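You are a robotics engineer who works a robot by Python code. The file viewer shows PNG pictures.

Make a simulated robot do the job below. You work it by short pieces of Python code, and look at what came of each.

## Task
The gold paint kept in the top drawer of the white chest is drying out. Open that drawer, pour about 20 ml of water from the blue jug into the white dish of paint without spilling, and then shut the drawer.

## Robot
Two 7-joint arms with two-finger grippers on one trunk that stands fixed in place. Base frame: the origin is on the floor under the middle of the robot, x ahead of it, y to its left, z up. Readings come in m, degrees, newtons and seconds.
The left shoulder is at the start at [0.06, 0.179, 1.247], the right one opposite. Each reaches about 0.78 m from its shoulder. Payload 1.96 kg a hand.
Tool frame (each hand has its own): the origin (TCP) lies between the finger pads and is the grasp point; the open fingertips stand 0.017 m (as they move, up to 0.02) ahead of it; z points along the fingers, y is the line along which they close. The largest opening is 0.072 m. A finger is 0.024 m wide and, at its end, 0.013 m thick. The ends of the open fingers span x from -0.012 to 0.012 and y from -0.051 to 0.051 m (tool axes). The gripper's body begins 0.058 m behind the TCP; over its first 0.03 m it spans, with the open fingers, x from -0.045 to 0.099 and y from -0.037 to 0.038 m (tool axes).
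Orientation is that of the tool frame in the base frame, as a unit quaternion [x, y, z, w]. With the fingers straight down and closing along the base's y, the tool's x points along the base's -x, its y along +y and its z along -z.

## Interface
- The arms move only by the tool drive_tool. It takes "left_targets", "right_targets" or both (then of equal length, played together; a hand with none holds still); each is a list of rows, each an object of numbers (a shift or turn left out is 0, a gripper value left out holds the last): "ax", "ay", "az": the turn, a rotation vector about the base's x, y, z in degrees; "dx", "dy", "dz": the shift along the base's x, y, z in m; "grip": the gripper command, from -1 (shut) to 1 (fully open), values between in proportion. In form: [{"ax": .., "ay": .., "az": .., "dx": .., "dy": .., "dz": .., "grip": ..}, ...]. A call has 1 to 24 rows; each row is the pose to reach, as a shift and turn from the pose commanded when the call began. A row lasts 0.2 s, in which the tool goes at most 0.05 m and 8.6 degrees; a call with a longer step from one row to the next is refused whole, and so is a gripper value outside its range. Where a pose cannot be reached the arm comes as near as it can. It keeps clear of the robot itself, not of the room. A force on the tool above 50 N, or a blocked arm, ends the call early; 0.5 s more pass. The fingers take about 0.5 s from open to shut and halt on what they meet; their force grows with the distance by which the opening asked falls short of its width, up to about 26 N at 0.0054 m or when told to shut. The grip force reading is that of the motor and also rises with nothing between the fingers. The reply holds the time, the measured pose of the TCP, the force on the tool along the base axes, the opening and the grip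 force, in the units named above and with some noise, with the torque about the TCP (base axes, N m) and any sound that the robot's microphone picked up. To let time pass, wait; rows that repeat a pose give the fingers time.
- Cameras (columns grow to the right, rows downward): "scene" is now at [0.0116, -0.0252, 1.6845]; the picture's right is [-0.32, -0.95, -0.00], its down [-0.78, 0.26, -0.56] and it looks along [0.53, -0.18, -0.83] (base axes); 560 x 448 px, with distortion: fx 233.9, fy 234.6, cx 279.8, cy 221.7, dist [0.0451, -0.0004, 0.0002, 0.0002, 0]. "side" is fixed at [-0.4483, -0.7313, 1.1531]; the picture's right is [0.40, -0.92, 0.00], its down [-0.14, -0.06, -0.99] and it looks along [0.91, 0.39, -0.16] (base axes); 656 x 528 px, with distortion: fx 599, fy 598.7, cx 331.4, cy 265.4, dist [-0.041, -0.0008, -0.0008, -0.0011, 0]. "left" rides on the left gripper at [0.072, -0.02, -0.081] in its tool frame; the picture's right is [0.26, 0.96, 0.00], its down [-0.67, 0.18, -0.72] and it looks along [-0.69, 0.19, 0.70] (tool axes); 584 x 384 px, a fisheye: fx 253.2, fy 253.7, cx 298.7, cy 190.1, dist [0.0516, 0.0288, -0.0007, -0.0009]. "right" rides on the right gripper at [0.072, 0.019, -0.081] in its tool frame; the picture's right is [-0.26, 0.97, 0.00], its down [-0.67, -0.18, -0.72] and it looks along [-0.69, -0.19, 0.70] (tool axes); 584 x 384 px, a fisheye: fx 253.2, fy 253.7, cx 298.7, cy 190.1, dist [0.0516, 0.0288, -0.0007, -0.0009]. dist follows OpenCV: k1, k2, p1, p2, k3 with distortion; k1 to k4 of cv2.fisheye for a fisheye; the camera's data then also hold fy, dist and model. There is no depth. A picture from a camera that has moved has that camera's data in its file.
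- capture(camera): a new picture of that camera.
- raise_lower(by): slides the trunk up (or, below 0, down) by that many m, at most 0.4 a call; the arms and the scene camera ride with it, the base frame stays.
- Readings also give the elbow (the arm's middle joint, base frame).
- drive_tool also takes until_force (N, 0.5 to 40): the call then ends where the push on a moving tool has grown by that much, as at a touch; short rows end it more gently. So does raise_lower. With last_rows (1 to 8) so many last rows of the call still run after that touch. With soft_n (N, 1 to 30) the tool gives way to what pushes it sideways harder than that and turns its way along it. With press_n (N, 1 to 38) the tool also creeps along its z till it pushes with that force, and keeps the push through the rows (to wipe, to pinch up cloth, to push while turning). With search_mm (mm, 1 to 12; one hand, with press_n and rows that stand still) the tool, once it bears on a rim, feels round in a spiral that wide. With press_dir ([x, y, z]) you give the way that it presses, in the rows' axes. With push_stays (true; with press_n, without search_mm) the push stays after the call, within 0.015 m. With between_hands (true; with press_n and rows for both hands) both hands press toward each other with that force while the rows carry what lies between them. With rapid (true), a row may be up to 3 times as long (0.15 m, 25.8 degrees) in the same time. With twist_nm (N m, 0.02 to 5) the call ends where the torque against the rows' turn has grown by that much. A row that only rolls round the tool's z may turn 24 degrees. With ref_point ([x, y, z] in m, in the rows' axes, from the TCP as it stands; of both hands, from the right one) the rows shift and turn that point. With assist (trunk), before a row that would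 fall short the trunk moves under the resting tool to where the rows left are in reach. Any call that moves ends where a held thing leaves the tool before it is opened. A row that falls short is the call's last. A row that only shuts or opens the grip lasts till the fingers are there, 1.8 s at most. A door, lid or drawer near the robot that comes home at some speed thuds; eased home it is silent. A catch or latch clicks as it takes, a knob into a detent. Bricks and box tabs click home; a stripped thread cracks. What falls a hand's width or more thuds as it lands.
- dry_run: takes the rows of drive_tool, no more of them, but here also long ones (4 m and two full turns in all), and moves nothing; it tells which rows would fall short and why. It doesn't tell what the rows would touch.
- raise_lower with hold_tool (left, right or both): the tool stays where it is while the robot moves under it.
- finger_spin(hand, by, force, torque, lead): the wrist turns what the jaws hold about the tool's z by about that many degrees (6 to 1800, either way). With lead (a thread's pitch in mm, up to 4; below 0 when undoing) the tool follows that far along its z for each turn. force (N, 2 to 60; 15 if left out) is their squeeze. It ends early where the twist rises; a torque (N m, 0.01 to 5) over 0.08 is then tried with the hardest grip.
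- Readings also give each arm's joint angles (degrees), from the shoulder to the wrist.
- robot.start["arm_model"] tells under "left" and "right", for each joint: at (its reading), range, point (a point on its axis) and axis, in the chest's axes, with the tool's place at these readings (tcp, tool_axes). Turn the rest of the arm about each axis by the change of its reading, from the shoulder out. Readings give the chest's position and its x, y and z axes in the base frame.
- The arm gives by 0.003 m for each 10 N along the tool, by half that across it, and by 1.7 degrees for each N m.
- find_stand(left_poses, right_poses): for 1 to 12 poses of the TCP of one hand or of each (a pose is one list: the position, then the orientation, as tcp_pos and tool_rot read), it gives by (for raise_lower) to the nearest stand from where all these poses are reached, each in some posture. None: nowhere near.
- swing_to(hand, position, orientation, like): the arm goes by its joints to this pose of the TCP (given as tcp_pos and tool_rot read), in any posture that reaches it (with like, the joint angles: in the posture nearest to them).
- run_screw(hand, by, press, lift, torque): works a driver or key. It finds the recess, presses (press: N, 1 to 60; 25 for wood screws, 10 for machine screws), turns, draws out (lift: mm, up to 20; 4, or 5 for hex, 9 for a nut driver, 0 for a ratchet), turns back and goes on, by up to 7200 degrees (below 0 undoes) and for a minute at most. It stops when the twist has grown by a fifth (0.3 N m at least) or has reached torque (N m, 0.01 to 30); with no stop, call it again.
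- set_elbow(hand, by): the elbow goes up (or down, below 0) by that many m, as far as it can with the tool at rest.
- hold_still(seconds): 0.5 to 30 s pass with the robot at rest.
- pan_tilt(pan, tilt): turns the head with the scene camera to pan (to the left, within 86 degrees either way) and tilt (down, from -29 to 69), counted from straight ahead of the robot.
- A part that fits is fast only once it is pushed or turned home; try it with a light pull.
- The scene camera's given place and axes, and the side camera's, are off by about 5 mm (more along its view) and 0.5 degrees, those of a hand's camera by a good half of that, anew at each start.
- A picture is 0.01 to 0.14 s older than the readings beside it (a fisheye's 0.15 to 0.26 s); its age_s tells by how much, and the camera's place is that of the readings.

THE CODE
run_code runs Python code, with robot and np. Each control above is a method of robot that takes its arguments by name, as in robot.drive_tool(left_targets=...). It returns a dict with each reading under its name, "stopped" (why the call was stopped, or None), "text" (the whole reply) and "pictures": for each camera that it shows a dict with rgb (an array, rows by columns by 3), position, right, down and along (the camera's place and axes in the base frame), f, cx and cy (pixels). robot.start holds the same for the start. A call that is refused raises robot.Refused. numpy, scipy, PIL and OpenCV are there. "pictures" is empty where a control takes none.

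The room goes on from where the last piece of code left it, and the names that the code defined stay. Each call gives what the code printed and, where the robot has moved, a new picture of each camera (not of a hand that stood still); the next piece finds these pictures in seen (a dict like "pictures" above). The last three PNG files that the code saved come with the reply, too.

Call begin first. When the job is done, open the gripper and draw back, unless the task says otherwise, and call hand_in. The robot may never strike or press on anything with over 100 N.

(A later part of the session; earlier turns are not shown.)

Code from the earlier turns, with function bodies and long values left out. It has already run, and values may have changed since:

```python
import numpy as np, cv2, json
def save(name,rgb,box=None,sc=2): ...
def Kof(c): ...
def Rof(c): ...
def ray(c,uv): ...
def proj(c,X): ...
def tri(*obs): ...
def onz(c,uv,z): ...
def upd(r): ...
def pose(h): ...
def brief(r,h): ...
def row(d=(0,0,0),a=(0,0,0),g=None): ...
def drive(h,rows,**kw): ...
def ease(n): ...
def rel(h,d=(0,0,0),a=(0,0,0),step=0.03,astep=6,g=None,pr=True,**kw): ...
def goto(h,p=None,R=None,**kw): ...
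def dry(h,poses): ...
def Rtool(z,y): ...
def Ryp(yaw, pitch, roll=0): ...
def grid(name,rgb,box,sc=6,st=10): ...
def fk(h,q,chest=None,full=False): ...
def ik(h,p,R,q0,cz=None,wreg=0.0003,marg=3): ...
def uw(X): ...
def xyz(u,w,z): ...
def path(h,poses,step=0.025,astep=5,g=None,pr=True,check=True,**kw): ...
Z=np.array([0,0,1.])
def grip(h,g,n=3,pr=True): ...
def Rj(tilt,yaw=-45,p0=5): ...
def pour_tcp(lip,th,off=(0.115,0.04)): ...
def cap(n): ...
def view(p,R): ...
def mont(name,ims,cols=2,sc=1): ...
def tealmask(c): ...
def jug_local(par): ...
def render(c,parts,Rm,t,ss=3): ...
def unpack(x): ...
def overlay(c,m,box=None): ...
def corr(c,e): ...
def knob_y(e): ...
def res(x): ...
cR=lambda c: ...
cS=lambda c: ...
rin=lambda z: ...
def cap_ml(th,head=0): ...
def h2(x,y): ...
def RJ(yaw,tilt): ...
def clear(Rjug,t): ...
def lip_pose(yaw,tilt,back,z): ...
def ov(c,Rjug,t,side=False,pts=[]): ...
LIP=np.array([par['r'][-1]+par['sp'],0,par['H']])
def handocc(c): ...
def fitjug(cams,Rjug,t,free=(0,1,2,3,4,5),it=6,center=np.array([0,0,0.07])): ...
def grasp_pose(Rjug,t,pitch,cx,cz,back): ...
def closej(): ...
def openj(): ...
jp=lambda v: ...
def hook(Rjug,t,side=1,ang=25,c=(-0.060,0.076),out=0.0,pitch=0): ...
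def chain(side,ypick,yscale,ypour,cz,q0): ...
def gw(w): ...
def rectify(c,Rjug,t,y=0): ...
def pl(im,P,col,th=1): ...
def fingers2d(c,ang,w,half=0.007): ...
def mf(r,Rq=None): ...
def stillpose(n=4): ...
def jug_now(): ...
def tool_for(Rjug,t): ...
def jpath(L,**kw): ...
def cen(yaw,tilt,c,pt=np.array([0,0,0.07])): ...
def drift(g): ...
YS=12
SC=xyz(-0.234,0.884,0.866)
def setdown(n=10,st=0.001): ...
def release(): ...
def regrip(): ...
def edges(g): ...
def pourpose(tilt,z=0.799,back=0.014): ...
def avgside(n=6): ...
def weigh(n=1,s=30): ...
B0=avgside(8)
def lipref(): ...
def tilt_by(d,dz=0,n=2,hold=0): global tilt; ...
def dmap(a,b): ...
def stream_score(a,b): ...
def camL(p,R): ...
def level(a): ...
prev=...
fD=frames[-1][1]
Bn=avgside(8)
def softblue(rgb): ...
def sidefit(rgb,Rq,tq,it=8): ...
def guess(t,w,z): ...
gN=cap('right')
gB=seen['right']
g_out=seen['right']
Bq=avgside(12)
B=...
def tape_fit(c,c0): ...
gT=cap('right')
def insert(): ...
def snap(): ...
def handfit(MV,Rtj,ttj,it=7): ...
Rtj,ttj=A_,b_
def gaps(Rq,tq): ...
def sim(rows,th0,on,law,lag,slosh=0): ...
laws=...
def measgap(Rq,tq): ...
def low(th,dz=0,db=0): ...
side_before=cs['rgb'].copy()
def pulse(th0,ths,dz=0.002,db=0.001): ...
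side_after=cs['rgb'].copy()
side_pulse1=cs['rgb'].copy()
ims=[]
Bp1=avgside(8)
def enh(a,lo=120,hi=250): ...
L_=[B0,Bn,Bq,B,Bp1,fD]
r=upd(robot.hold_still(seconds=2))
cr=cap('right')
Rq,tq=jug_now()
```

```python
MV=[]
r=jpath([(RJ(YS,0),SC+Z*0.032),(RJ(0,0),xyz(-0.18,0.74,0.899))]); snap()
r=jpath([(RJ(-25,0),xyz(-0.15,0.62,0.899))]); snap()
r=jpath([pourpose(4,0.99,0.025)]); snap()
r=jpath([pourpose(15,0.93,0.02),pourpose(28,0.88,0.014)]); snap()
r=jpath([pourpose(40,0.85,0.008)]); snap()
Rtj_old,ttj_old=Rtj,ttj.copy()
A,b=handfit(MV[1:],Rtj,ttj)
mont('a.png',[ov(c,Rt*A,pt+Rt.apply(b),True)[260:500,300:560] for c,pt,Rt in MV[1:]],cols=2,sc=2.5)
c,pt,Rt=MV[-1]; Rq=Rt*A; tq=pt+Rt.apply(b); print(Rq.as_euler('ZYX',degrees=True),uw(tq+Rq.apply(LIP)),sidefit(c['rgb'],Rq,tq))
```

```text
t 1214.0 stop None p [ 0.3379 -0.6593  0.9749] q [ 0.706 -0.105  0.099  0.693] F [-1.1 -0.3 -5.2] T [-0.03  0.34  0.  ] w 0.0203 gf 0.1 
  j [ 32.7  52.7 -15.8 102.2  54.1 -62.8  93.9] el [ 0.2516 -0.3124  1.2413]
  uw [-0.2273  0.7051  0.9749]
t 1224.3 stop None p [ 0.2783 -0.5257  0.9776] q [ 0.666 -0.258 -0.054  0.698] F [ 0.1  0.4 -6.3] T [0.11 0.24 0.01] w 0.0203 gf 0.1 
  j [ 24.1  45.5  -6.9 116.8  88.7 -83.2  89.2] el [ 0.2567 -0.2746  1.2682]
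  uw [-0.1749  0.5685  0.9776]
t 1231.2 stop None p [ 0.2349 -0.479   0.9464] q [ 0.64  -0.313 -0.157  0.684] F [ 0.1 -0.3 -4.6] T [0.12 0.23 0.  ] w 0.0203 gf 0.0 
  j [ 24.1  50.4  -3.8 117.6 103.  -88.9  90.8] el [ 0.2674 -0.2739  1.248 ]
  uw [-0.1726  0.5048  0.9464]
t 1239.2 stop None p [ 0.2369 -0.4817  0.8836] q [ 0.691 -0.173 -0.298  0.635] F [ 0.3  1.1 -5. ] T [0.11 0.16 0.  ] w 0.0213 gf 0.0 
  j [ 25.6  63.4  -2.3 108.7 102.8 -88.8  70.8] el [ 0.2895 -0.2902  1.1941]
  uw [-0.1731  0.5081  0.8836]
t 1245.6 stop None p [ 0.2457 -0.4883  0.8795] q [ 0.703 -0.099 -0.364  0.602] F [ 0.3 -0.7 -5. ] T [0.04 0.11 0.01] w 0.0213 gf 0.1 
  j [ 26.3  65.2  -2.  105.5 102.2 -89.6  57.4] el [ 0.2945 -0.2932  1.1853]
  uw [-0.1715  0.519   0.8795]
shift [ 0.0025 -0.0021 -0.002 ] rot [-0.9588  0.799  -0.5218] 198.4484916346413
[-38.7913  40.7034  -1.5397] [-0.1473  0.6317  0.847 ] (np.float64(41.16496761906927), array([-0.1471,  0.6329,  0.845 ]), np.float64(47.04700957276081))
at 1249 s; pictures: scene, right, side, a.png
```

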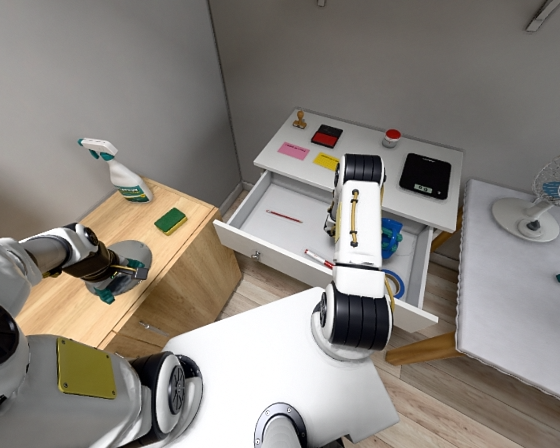

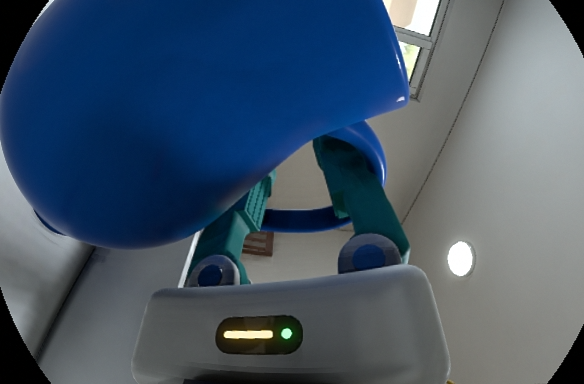

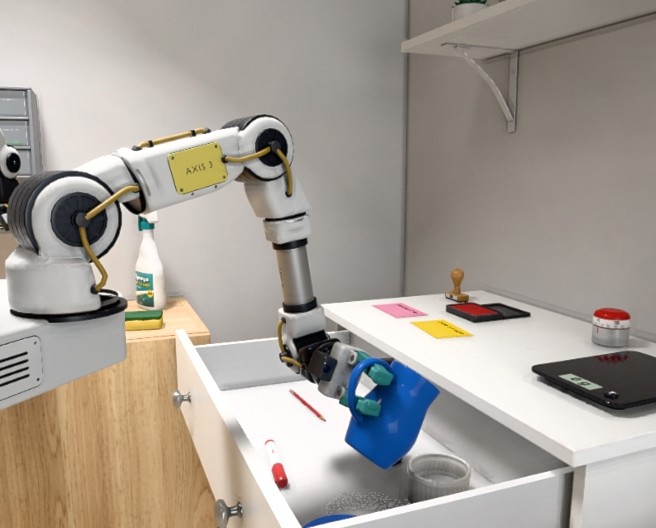

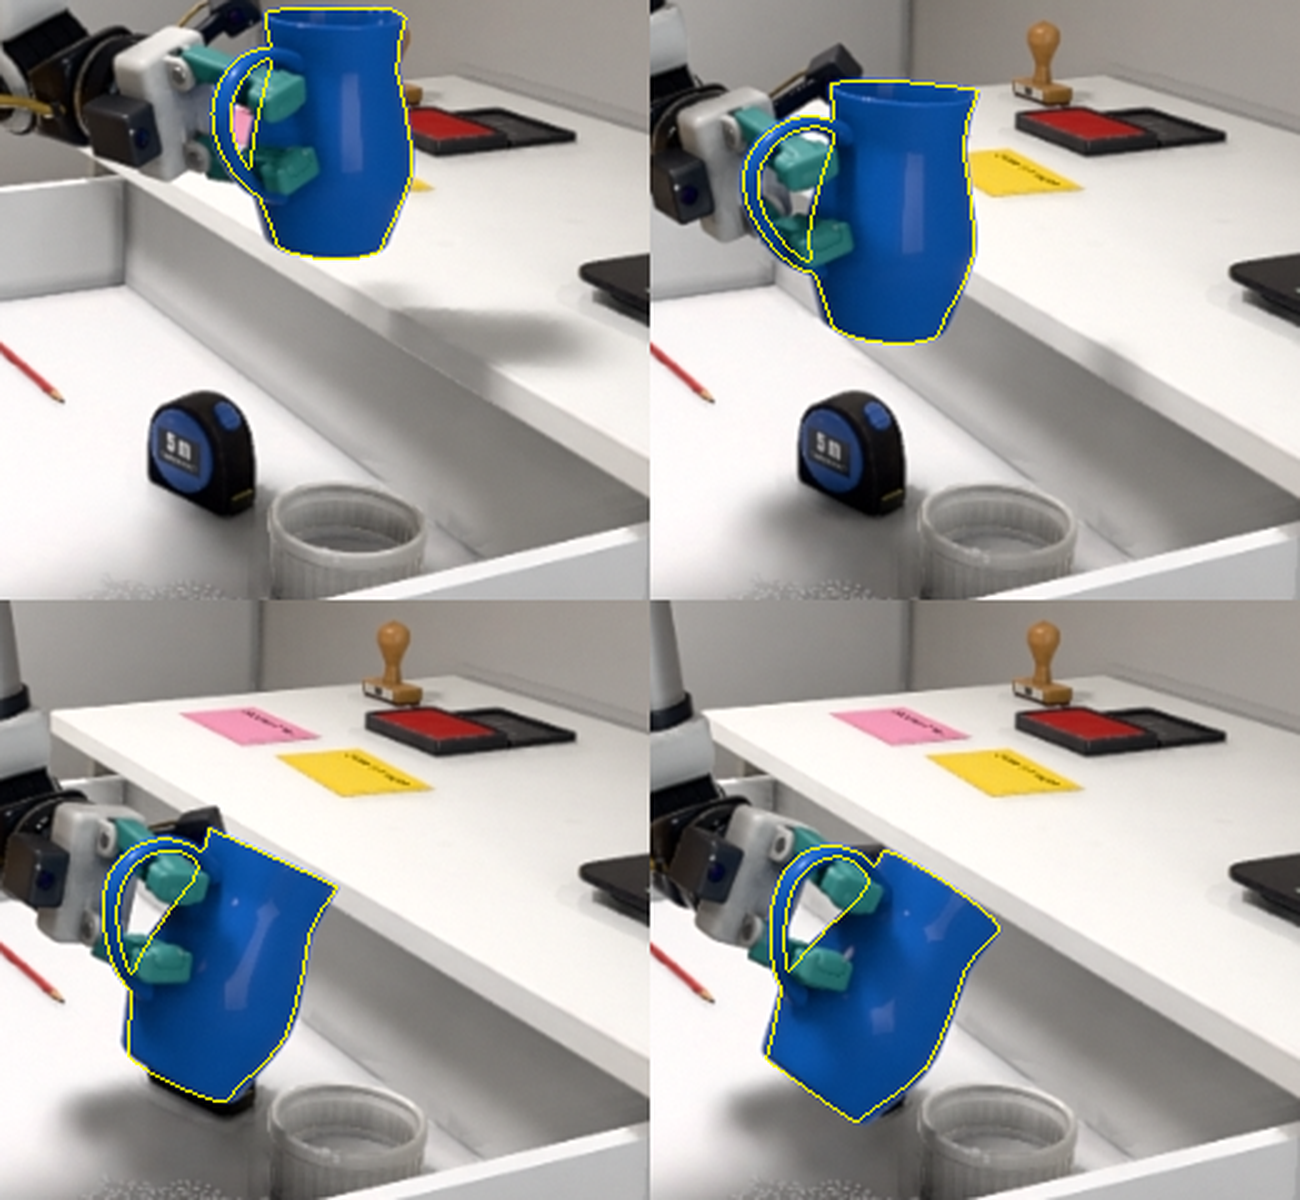

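```python
Rtj,ttj=A,b
r=jpath([low(42,0.02,0.003)],step=0.004)
r=jpath([low(43,0.005,0.002)],step=0.0015,astep=0.4)
r=upd(robot.hold_still(seconds=2)); print(r['right_mean force'],r['right_width'])
p0,R0=stillpose(3); Rq=R0*Rtj; tq=p0+R0.apply(ttj)
cs=cap('side')
print(Rq.as_euler('ZYX',degrees=True),uw(tq+Rq.apply(LIP)))
print(sidefit(cs['rgb'],Rq,tq)); print(gaps(Rq,tq),measgap(Rq,tq))
mont('a.png',[i[400:528,310:500] for i in [side_after,cs['rgb']]],cols=2,sc=4)
```

```text
t 1254.9 stop None p [ 0.2441 -0.4911  0.833 ] q [ 0.711 -0.091 -0.368  0.592] F [-0.4 -1.1 -5.4] T [0.07 0.16 0.03] w 0.0213 gf 0.0 
  j [ 27.   74.   -1.8  98.5 102.1 -88.3  57.8] el [ 0.301  -0.3022  1.1484]
  uw [-0.1747  0.5199  0.833 ]
t 1258.4 stop None p [ 0.2464 -0.4915  0.8169] q [ 0.714 -0.087 -0.372  0.587] F [ 0.1  0.4 -4.9] T [0.04 0.16 0.  ] w 0.0213 gf 0.1 
  j [ 27.1  77.   -1.6  95.4 102.2 -88.1  57. ] el [ 0.3015 -0.3028  1.1318]
  uw [-0.1733  0.5218  0.8169]
[0.06, 0.17, -5.22] 0.0213
[-37.5215  42.9899   0.5559] [-0.1486  0.6331  0.7801]
(np.float64(43.620840436795774), array([-0.1487,  0.6324,  0.7789]), np.float64(38.284122025451474))
{'rim': np.float64(0.0085), 'floor': np.float64(0.0096), 'meas': np.float64(0.0146), 'tape': np.float64(0.007), 'handz': np.float64(0.759)} 0.0248
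at 1265 s; pictures: scene, right, side, a.png
```

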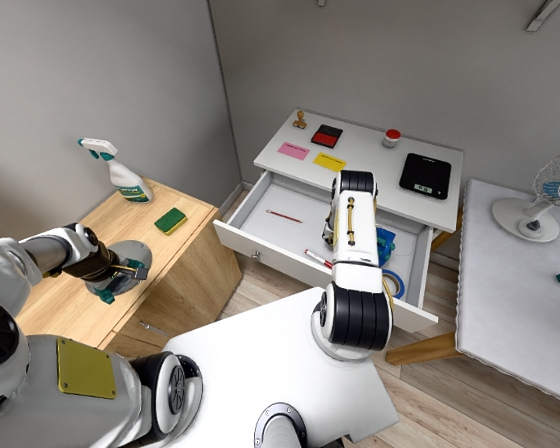

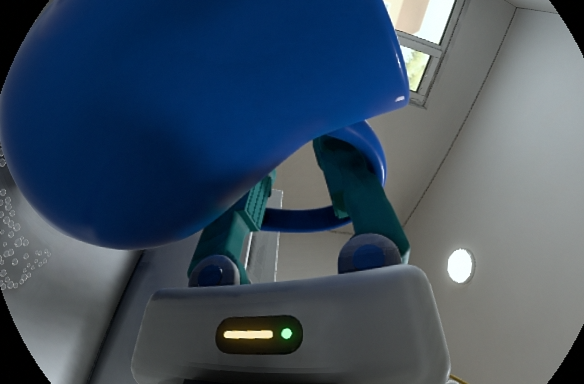

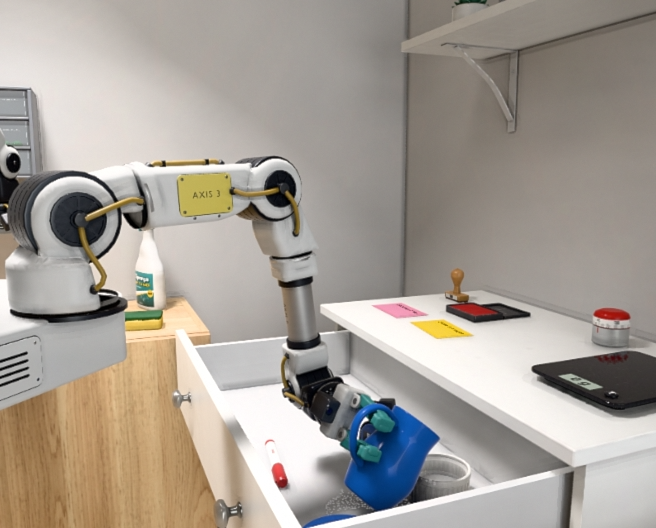

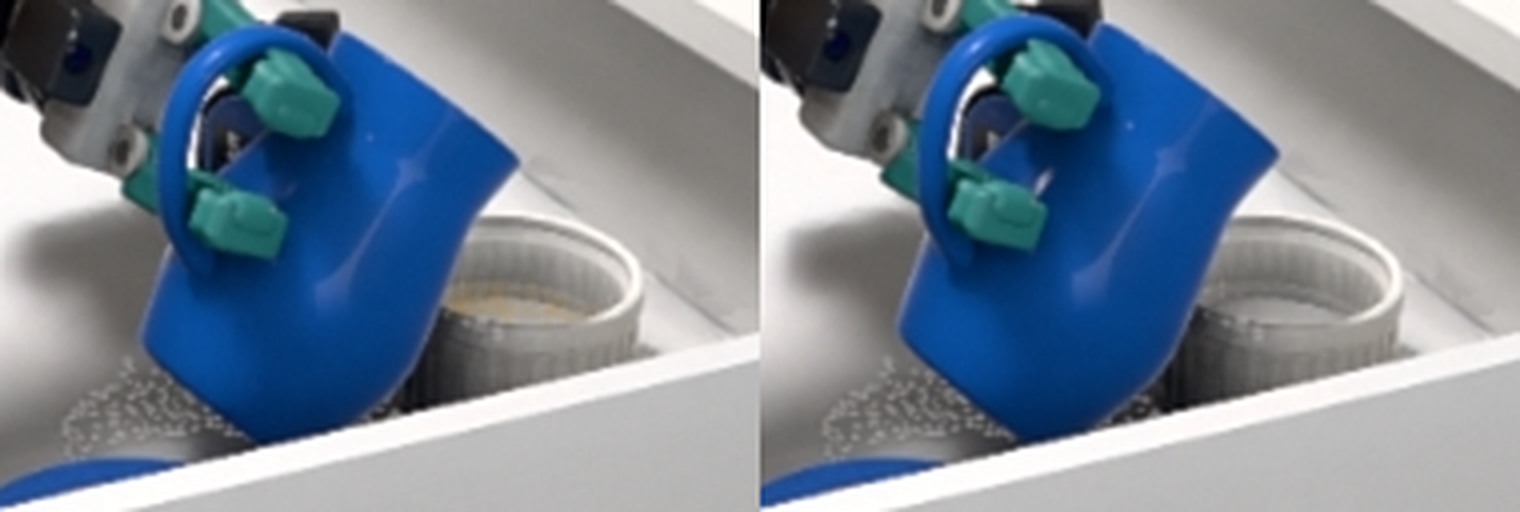

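```python
r=jpath([low(46.9,0.002,0.001)],step=0.001,astep=0.4)
r=upd(robot.hold_still(seconds=2)); print(r['right_mean force'],r['right_width'])
p0,R0=stillpose(3); Rq=R0*Rtj; tq=p0+R0.apply(ttj)
cs=cap('side')
print(Rq.as_euler('ZYX',degrees=True),uw(tq+Rq.apply(LIP)))
print(sidefit(cs['rgb'],Rq,tq))
side_before2=cs['rgb'].copy(); hand_before2=cap('right')['rgb'].copy()
mont('a.png',[i[400:528,310:500] for i in [side_before,cs['rgb']]],cols=2,sc=4)
for rows in ([56,56,56,56,47.5,43.4],[56,56,56,47.5,43.4]):
  for lag in ((0.12,0.1),(0.2,0.03),(0.05,0.05)):
    out=[]
    for k,l in laws.items():
        lo,hi=0.02,5
        for it in range(14):
            m_=(lo*hi)**.5
            if sim([55.45,55.55,47.05,43],46.95,49.4,lambda h:m_*l(h),lag)[0]>4: hi=m_
            else: lo=m_
        out.append(round(sim(rows,47.4,49.86,lambda h:m_*l(h),lag)[0],1))
    print(len(rows),lag,out)
```

```text
t 1269.4 stop None p [ 0.2485 -0.4924  0.8165] q [ 0.711 -0.063 -0.395  0.578] F [-0.4  0.4 -5.7] T [0.04 0.12 0.01] w 0.0213 gf 0.1 
  j [ 27.2  77.9  -1.6  93.8 102.3 -89.   52.5] el [ 0.3017 -0.3027  1.1259]
  uw [-0.1725  0.5239  0.8165]
[-0.11, 0.0, -5.17] 0.0213
[-38.1576  46.9278  -0.3018] [-0.1491  0.6325  0.7718]
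(np.float64(47.66278909867062), array([-0.1491,  0.6327,  0.7699]), np.float64(46.79322883562747))
6 (0.12, 0.1) [np.float64(12.0), np.float64(12.0), np.float64(11.0), np.float64(10.5), np.float64(10.5)]
6 (0.2, 0.03) [np.float64(12.7), np.float64(12.7), np.float64(11.5), np.float64(10.9), np.float64(10.9)]
6 (0.05, 0.05) [np.float64(9.3), np.float64(9.3), np.float64(9.0), np.float64(8.9), np.float64(8.9)]
5 (0.12, 0.1) [np.float64(8.2), np.float64(8.2), np.float64(7.6), np.float64(7.4), np.float64(7.4)]
5 (0.2, 0.03) [np.float64(8.5), np.float64(8.5), np.float64(7.8), np.float64(7.5), np.float64(7.5)]
5 (0.05, 0.05) [np.float64(6.8), np.float64(6.8), np.float64(6.6), np.float64(6.6), np.float64(6.6)]
at 1277 s; pictures: scene, right, side, a.png
```

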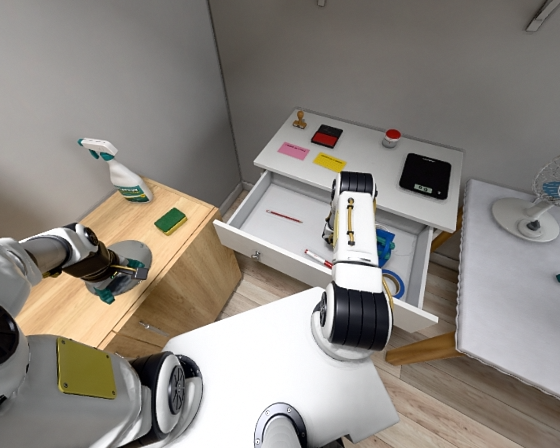

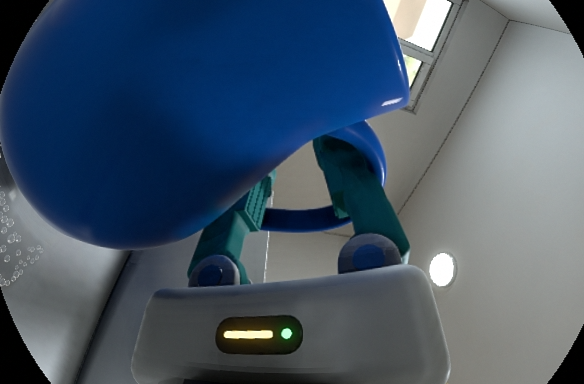

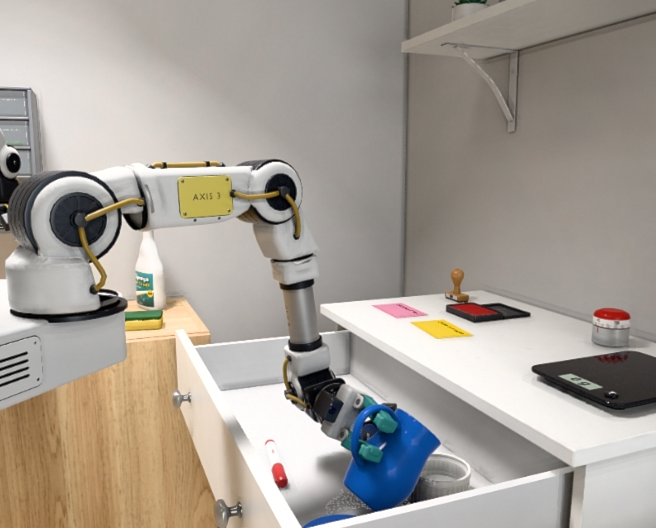

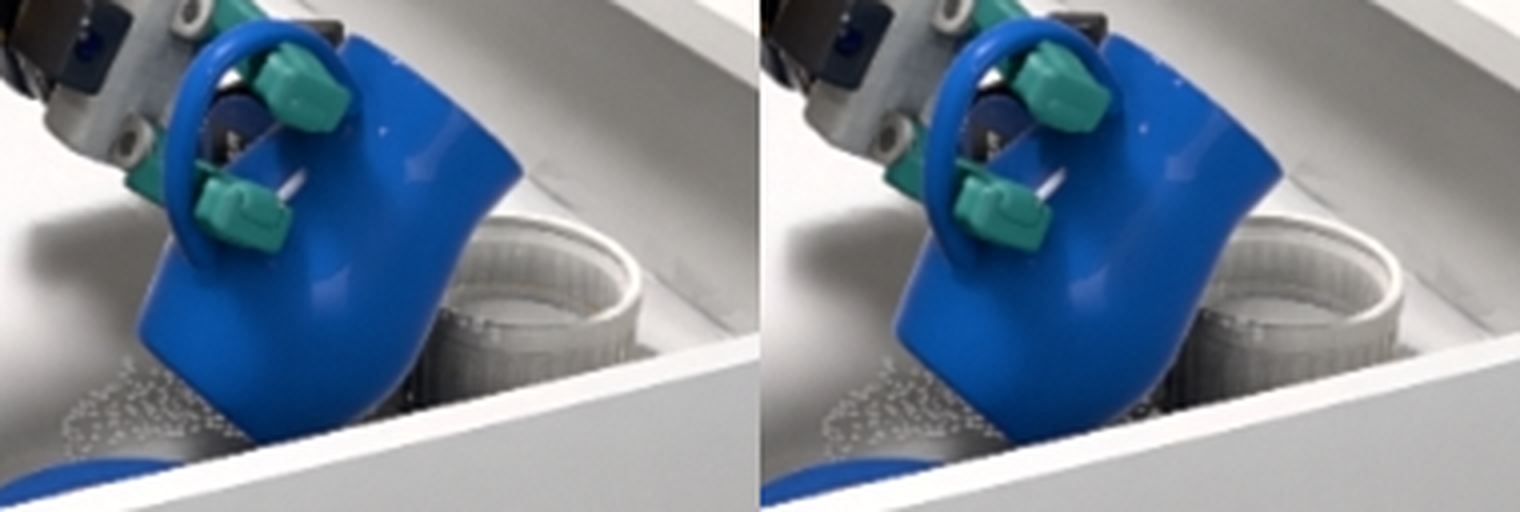

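```python
r=pulse(46.9,[55.4,55.5,55.6,55.6,47.1,42.8])
r2=upd(robot.hold_still(seconds=2)); print(r2['right_mean force'],r2['right_width'])
cs=cap('side'); side_after2=cs['rgb'].copy()
Rq,tq=jug_now(); print(Rq.as_euler('ZYX',degrees=True)); print(sidefit(cs['rgb'],Rq,tq))
mont('a.png',[i[400:528,310:500] for i in [side_after,side_after2]],cols=2,sc=4)
```

```text
t 1280.4 stop None p [ 0.2471 -0.4918  0.8157] q [ 0.71  -0.088 -0.374  0.591] F [ 0.1 -0.3 -4.8] T [0.03 0.12 0.  ] w 0.0213 gf 0.0 
  j [ 26.9  77.9  -1.8  94.6 102.3 -88.5  57.1] el [ 0.2996 -0.3038  1.1229]
dt 5.900000000000091
[-0.05, 0.04, -5.14] 0.0213
[-38.1402  42.9741  -0.2833]
(np.float64(43.917706154607096), array([-0.1494,  0.6327,  0.7761]), np.float64(40.39405863532402))
at 1284 s; pictures: scene, right, side, a.png
```

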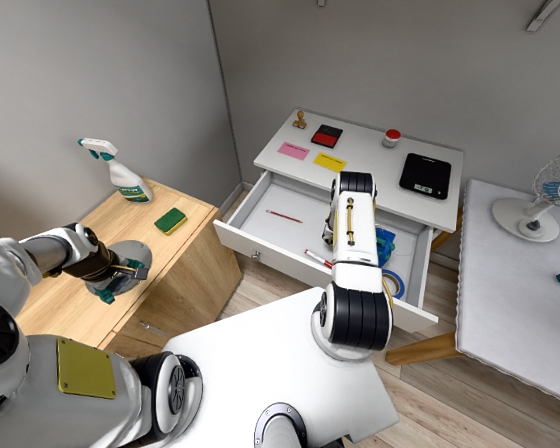

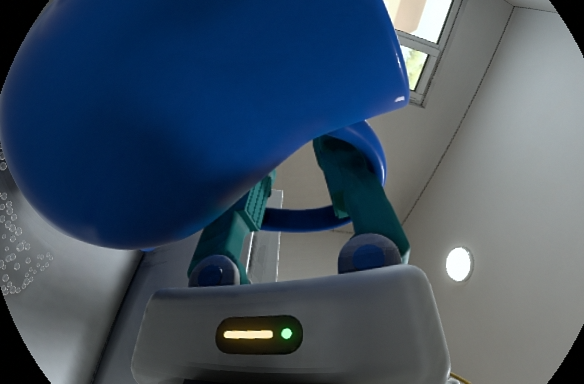

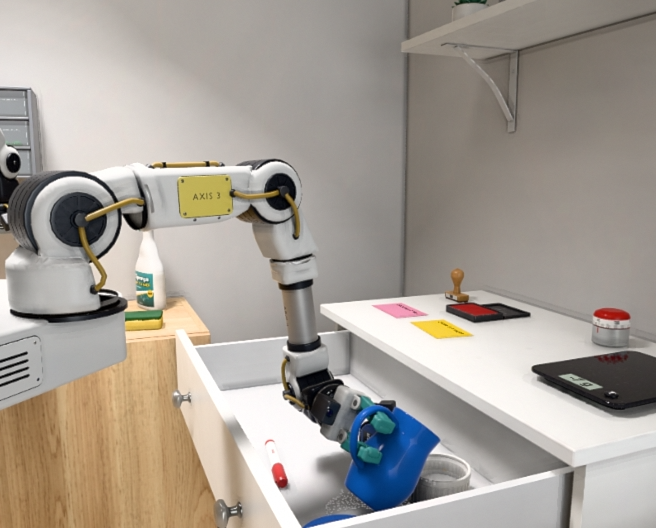

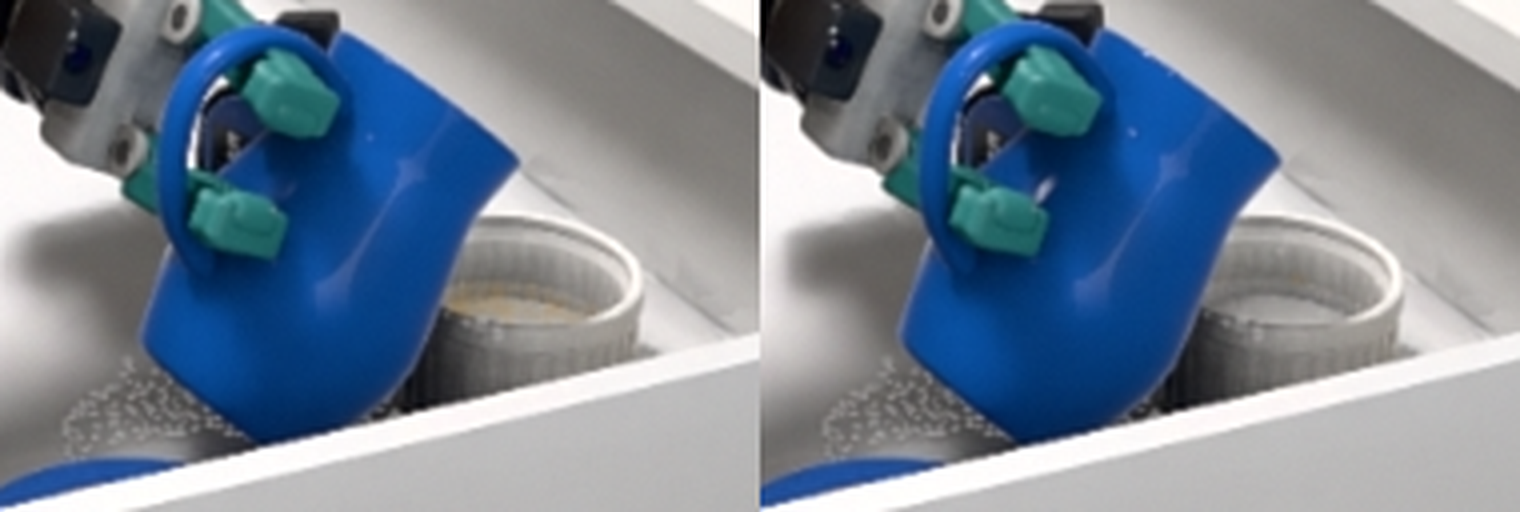

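```python
r=jpath([low(42,0.02,0.002),pourpose(40,0.835,0.008),pourpose(28,0.87),pourpose(15,0.92,0.02),pourpose(4,0.99,0.025)])
side_pulse2=cap('side')['rgb'].copy()
mont('a.png',[i[440:528,310:490] for i in [side_pulse1,side_pulse2]],cols=1,sc=6)
r=jpath([(RJ(-25,0),xyz(-0.15,0.62,0.897)),(RJ(0,0),xyz(-0.18,0.74,0.897)),(RJ(YS,0),SC+Z*0.03),(RJ(YS,0),SC+Z*0.006)])
Rq,tq=jug_now(); print(Rq.as_euler('ZYX',degrees=True),uw(tq))
cs=cap('side'); save('b.png',ov(cs,Rq,tq,True),box=(456,230,656,430),sc=3)
```

```text
t 1294.1 stop None p [ 0.2318 -0.4779  0.9472] q [ 0.647 -0.314 -0.148  0.679] F [ 0.4  0.5 -5.3] T [ 0.14  0.28 -0.04] w 0.0213 gf 0.0 
  j [ 24.1  48.8  -3.9 119.5 102.3 -87.6  91.4] el [ 0.2624 -0.2727  1.2539]
  uw [-0.174   0.5018  0.9472]
t 1312.0 stop None p [ 0.4018 -0.8166  0.9478] q [ 0.722 -0.034  0.176  0.669] F [ 0.1  0.6 -5.2] T [-0.15  0.27 -0.02] w 0.0213 gf 0.0 
  j [ 48.8  80.2 -17.1  47.9  44.5 -35.8  88.6] el [ 0.2311 -0.391   1.1136]
  uw [-0.2933  0.8615  0.9478]
[12.0145  0.1693  0.4077] [-0.2366  0.8856  0.8709]
at 1313 s; pictures: scene, right, side, a.png, b.png
```

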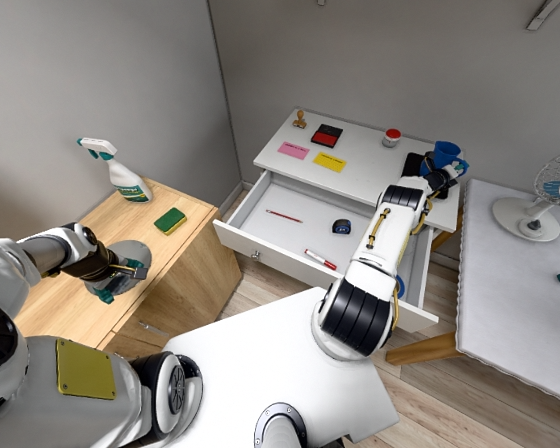

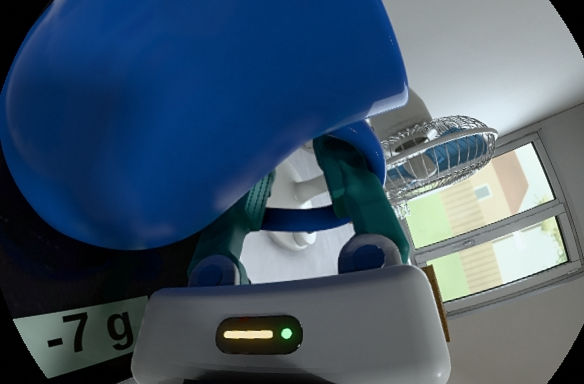

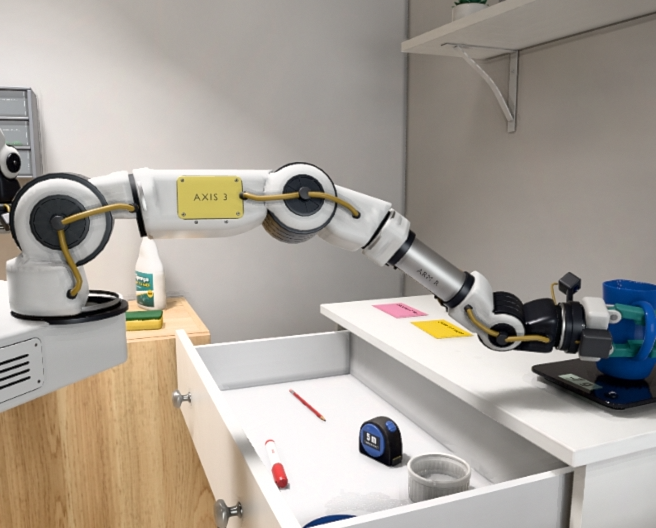

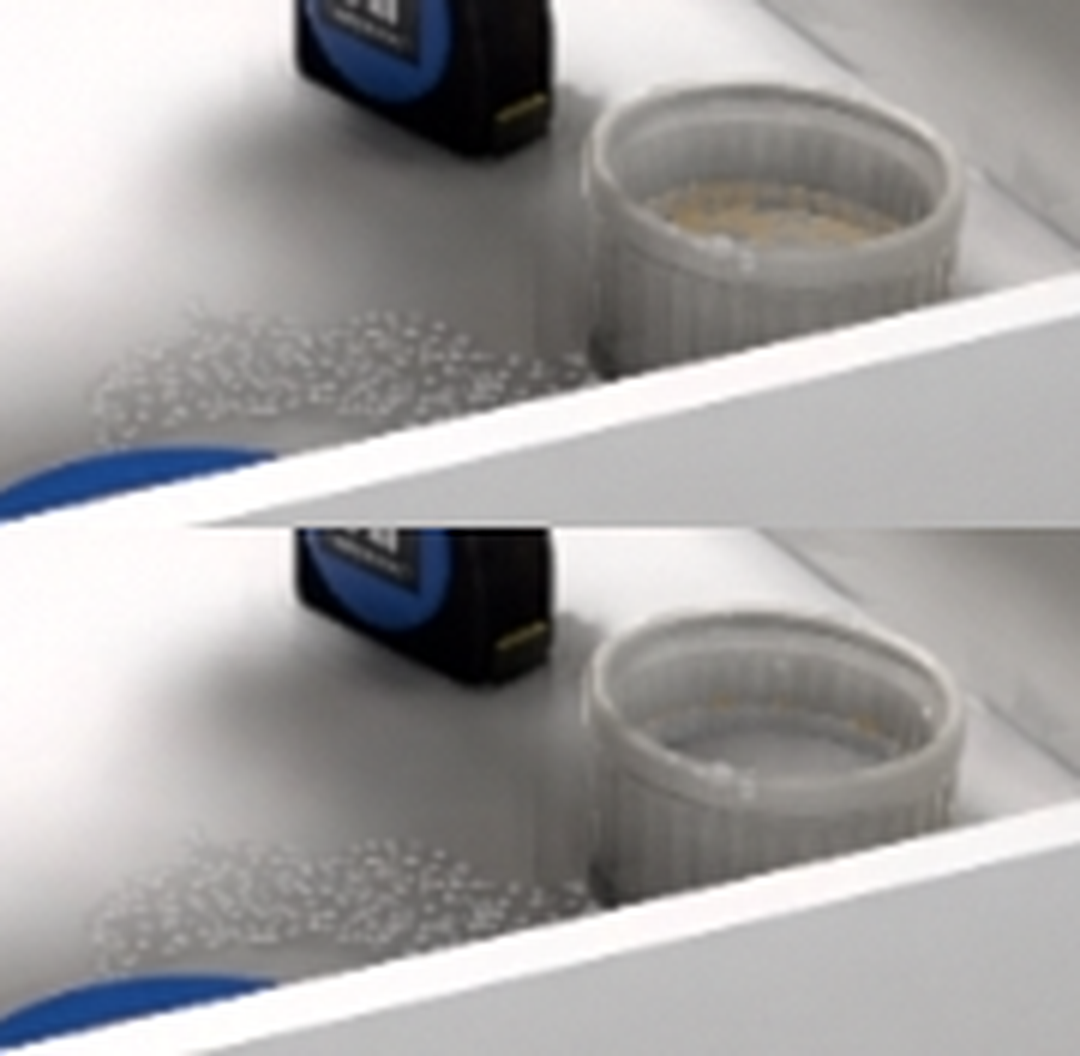

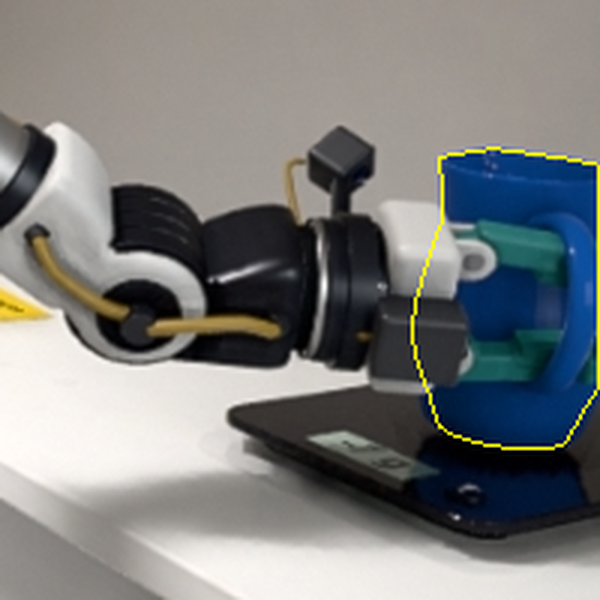

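```python
jpath([(RJ(YS,0),SC+Z*0.003)],step=0.001)
setdown(12); release()
cr=cap('right'); save('a.png',cr['rgb'][250:384,0:200],sc=3)
```

```text
t 1316.3 stop None p [ 0.4013 -0.8127  0.945 ] q [ 0.718 -0.035  0.179  0.672] F [-0.4 -1.  -5.4] T [-0.07  0.29  0.  ] w 0.0213 gf 0.0 
  j [ 48.4  80.2 -17.   48.8  43.8 -37.   89.7] el [ 0.2338 -0.3885  1.1137]
  uw [-0.2909  0.8584  0.945 ]
   0 [-0.04 -0.06 -5.22] [-0.2326  0.8818  0.8676]
   1 [-0.05  0.18 -5.28] [-0.2339  0.8832  0.8657]
   2 [-0.1  -0.2  -5.08] [-0.2336  0.8844  0.8656]
   3 [ 0.02 -0.03 -4.15] [-0.2341  0.8837  0.8649]
   4 [ 0.46 -0.27 -2.55] [-0.2342  0.8835  0.8648]
free? [0.0, 0.14, 0.0] 0.0099
at 1329 s; pictures: scene, right, side, a.png
```

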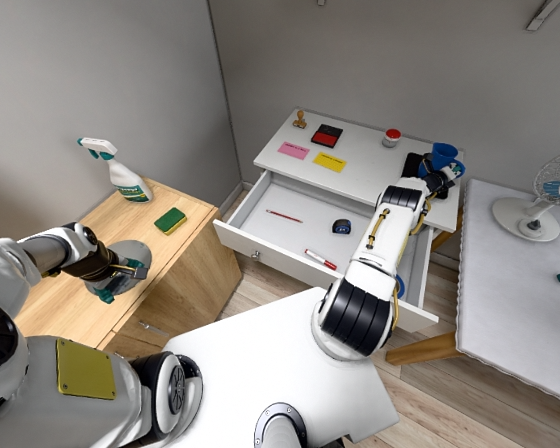

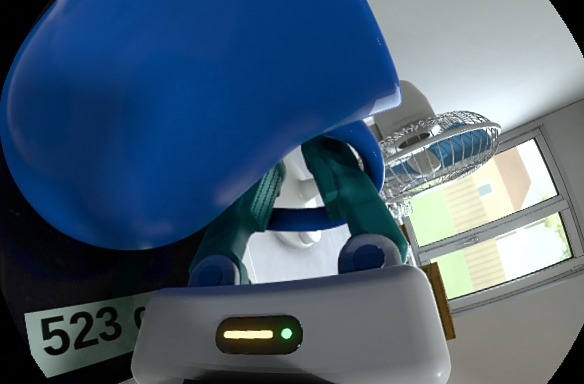

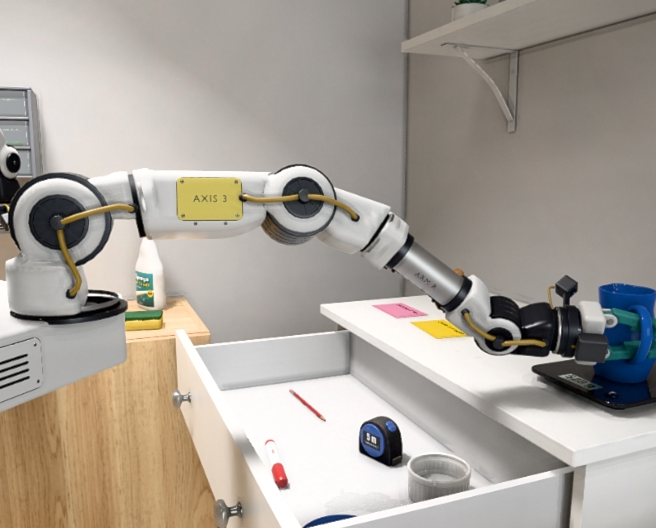

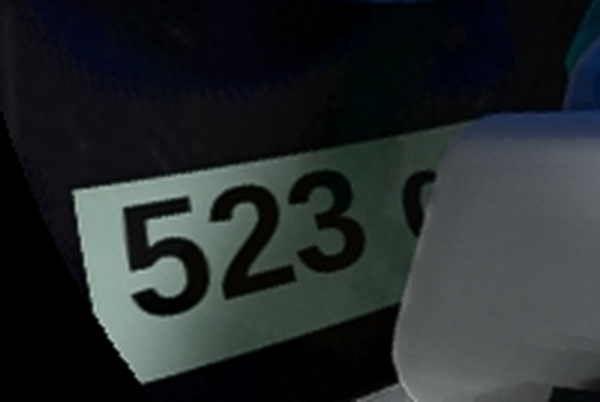

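```python
regrip()
r=drive('right',[row(Z*0.001*i) for i in range(1,15)]); brief(r,'right')
r=upd(robot.hold_still(seconds=2)); print(r['right_mean force'],r['right_width'])
cr=cap('right'); save('b.png',cr['rgb'],sc=1)
assert r['right_mean force'][2]<-4.5 and r['right_width']>0.018
MV=[]
r=jpath([(RJ(YS,0),SC+Z*0.032),(RJ(0,0),xyz(-0.18,0.74,0.899))])
r=jpath([(RJ(-25,0),xyz(-0.15,0.62,0.899))]); snap()
r=jpath([pourpose(4,0.99,0.025)]); snap()
r=jpath([pourpose(15,0.93,0.02),pourpose(28,0.88,0.014)]); snap()
r=jpath([pourpose(40,0.85,0.008)]); snap()
A,b=handfit(MV,Rtj,ttj)
mont('a.png',[ov(c,Rt*A,pt+Rt.apply(b),True)[260:500,300:560] for c,pt,Rt in MV],cols=2,sc=2)
c,pt,Rt=MV[-1]; Rq=Rt*A; tq=pt+Rt.apply(b); print(Rq.as_euler('ZYX',degrees=True),uw(tq+Rq.apply(LIP)),sidefit(c['rgb'],Rq,tq))
```

```text
0.014 0.014 [0.22, 0.23, 0.09] None
   0.0175 0.0172 [0.12, -0.19, 0.07] None
   0.021 0.0195 [-0.82, -0.43, 1.75] None
   0.0245 0.02 [-1.37, -0.13, -0.79] None
   0.0285 0.0207 [-1.12, -0.41, -0.79] None
t 1351.2 stop None p [ 0.4012 -0.8107  0.9541] q [ 0.718 -0.036  0.178  0.672] F [-0.5 -0.2 -5.3] T [-0.06  0.26  0.  ] w 0.0207 gf 0.0 
  j [ 48.2  78.5 -16.8  50.3  44.  -36.9  89.3] el [ 0.2308 -0.3869  1.1246]
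[0.11, -0.07, -5.03] 0.0207
t 1362.9 stop None p [ 0.3353 -0.661   0.9775] q [ 0.712 -0.111  0.107  0.685] F [ 0.1  0.5 -4.8] T [-0.01  0.31  0.02] w 0.0207 gf 0.1 
  j [ 33.4  51.7 -15.8 103.   53.  -61.5  95.3] el [ 0.25   -0.3139  1.2472]
  uw [-0.2303  0.7045  0.9775]
t 1370.0 stop None p [ 0.274  -0.5292  0.9755] q [ 0.669 -0.261 -0.046  0.694] F [-0.4 -0.9 -4.9] T [ 0.04  0.31 -0.01] w 0.0207 gf 0.0 
  j [ 24.6  45.   -7.3 117.7  87.5 -81.8  90.4] el [ 0.2543 -0.2701  1.2701]
  uw [-0.1805  0.5679  0.9755]
t 1376.9 stop None p [ 0.2318 -0.4787  0.9459] q [ 0.649 -0.315 -0.146  0.677] F [ 0.1 -0.2 -4.9] T [0.14 0.29 0.01] w 0.0207 gf 0.1 
  j [ 24.2  48.9  -3.8 119.5 102.2 -87.2  91.8] el [ 0.2645 -0.2718  1.2563]
  uw [-0.1746  0.5024  0.9459]
t 1384.6 stop None p [ 0.2334 -0.4822  0.8856] q [ 0.695 -0.177 -0.291  0.633] F [-0.4 -0.8 -4.8] T [0.07 0.15 0.05] w 0.021 gf 0.1 
  j [ 25.8  62.1  -2.5 110.4 102.4 -87.7  71.8] el [ 0.2901 -0.2911  1.1983]
  uw [-0.1759  0.506   0.8856]
t 1390.9 stop None p [ 0.2427 -0.4893  0.8834] q [ 0.709 -0.107 -0.358  0.598] F [ 0.2  0.4 -6.4] T [ 0.04  0.15 -0.01] w 0.021 gf 0.1 
  j [ 26.7  63.7  -2.1 106.9 102.3 -88.6  58.1] el [ 0.2864 -0.2968  1.1908]
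  uw [-0.1744  0.5176  0.8834]
shift [ 0.0007 -0.0011 -0.001 ] rot [-0.5117  1.0004  0.5432] 184.81970053180459
[-37.3826  40.7999  -0.1097] [-0.1487  0.6309  0.8503] (np.float64(41.12609684806241), array([-0.1486,  0.6318,  0.8481]), np.float64(51.70289547147252))
at 1395 s; pictures: scene, right, side, b.png, a.png
```

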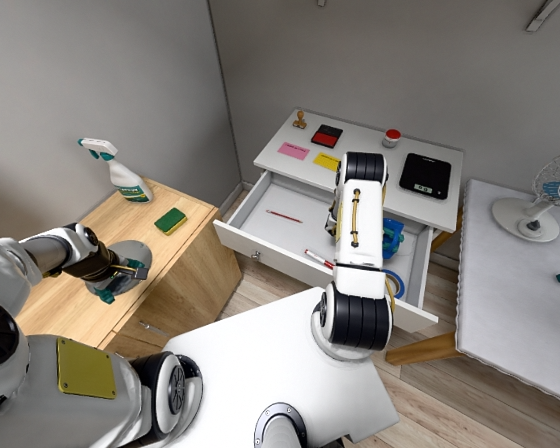

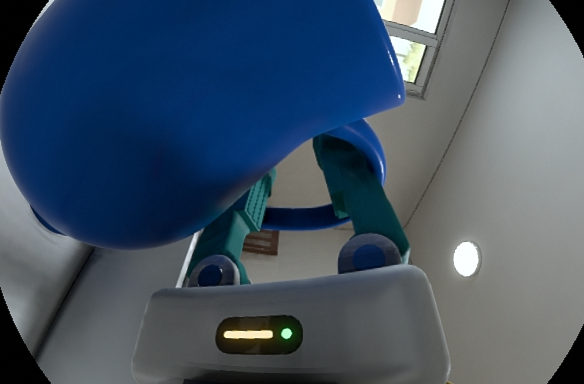

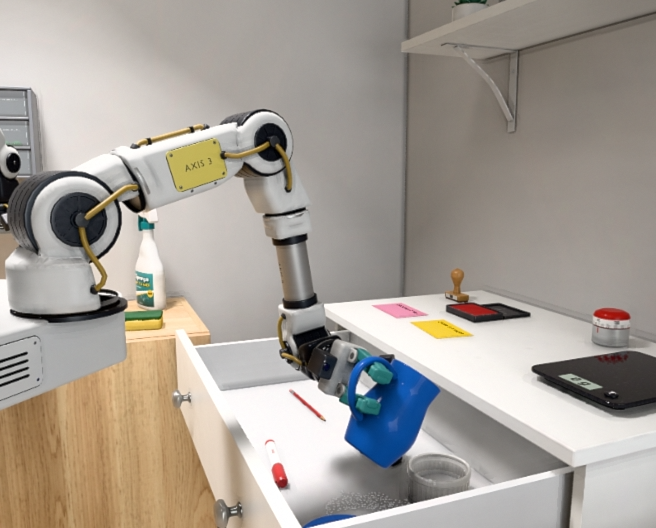

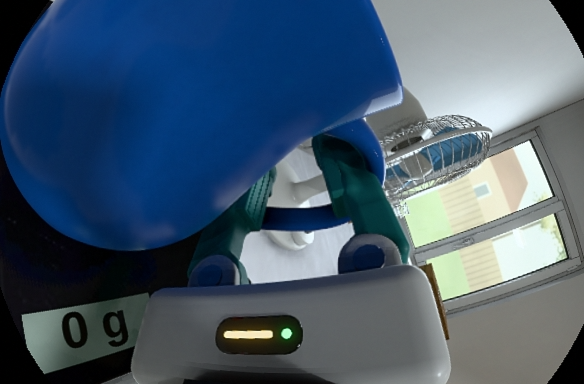

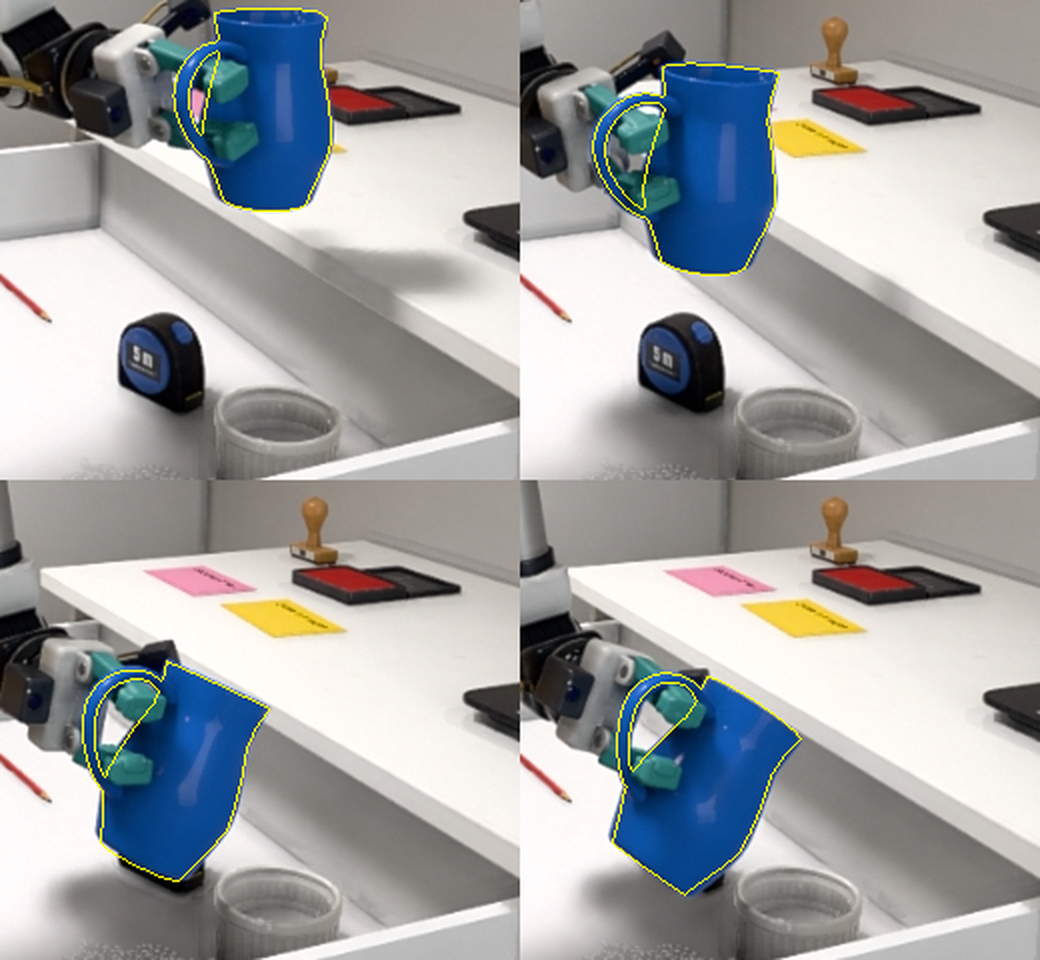

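```python
Rtj,ttj=A,b
r=jpath([low(42,0.02,0.003)],step=0.004)
r=jpath([low(43,0.005,0.002)],step=0.0015,astep=0.4)
r=upd(robot.hold_still(seconds=1.5)); print(r['right_mean force'],r['right_width'])
assert r['right_mean force'][2]<-4.6
r=jpath([low(46.9,0.003,0.001)],step=0.001,astep=0.4)
r=upd(robot.hold_still(seconds=2)); print(r['right_mean force'],r['right_width'])
p0,R0=stillpose(3); Rq=R0*Rtj; tq=p0+R0.apply(ttj)
cs=cap('side')
print(Rq.as_euler('ZYX',degrees=True),uw(tq+Rq.apply(LIP)))
print(sidefit(cs['rgb'],Rq,tq)); print(gaps(Rq,tq),measgap(Rq,tq))
mont('a.png',[i[400:528,310:500] for i in [side_before2,cs['rgb']]],cols=2,sc=4)
```

```text
t 1399.9 stop None p [ 0.2435 -0.4902  0.8329] q [ 0.709 -0.104 -0.367  0.593] F [ 0.1 -0.3 -5.1] T [ 0.03  0.15 -0.01] w 0.021 gf 0.1 
  j [ 27.   74.   -1.8  98.2 103.  -88.4  58.6] el [ 0.2971 -0.3012  1.1442]
  uw [-0.1744  0.5188  0.8329]
t 1403.0 stop None p [ 0.2446 -0.4912  0.8178] q [ 0.711 -0.096 -0.374  0.588] F [ 0.3 -0.1 -4.4] T [ 0.06  0.13 -0.02] w 0.021 gf 0.0 
  j [ 27.1  77.1  -1.6  95.2 103.1 -88.4  57.5] el [ 0.2992 -0.3029  1.1304]
  uw [-0.1744  0.5203  0.8178]
[0.28, -0.1, -5.07] 0.021
t 1407.7 stop None p [ 0.2482 -0.4931  0.8164] q [ 0.711 -0.076 -0.394  0.578] F [ 0.1  0.1 -4.5] T [0.02 0.13 0.  ] w 0.021 gf 0.0 
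  j [ 27.2  77.8  -1.6  93.8 103.  -89.1  53.4] el [ 0.3017 -0.3025  1.1278]
  uw [-0.1732  0.5242  0.8164]
[-0.11, -0.08, -5.28] 0.021
[-38.3629  46.7731  -0.2884] [-0.1494  0.6342  0.7715]
(np.float64(47.58326056726074), array([-0.1497,  0.6322,  0.7706]), np.float64(46.859661230014396))
{'rim': np.float64(0.0067), 'floor': np.float64(0.0078), 'meas': np.float64(0.0088), 'tape': np.float64(0.0048), 'handz': np.float64(0.757)} 0.0209
at 1414 s; pictures: scene, right, side, a.png
```

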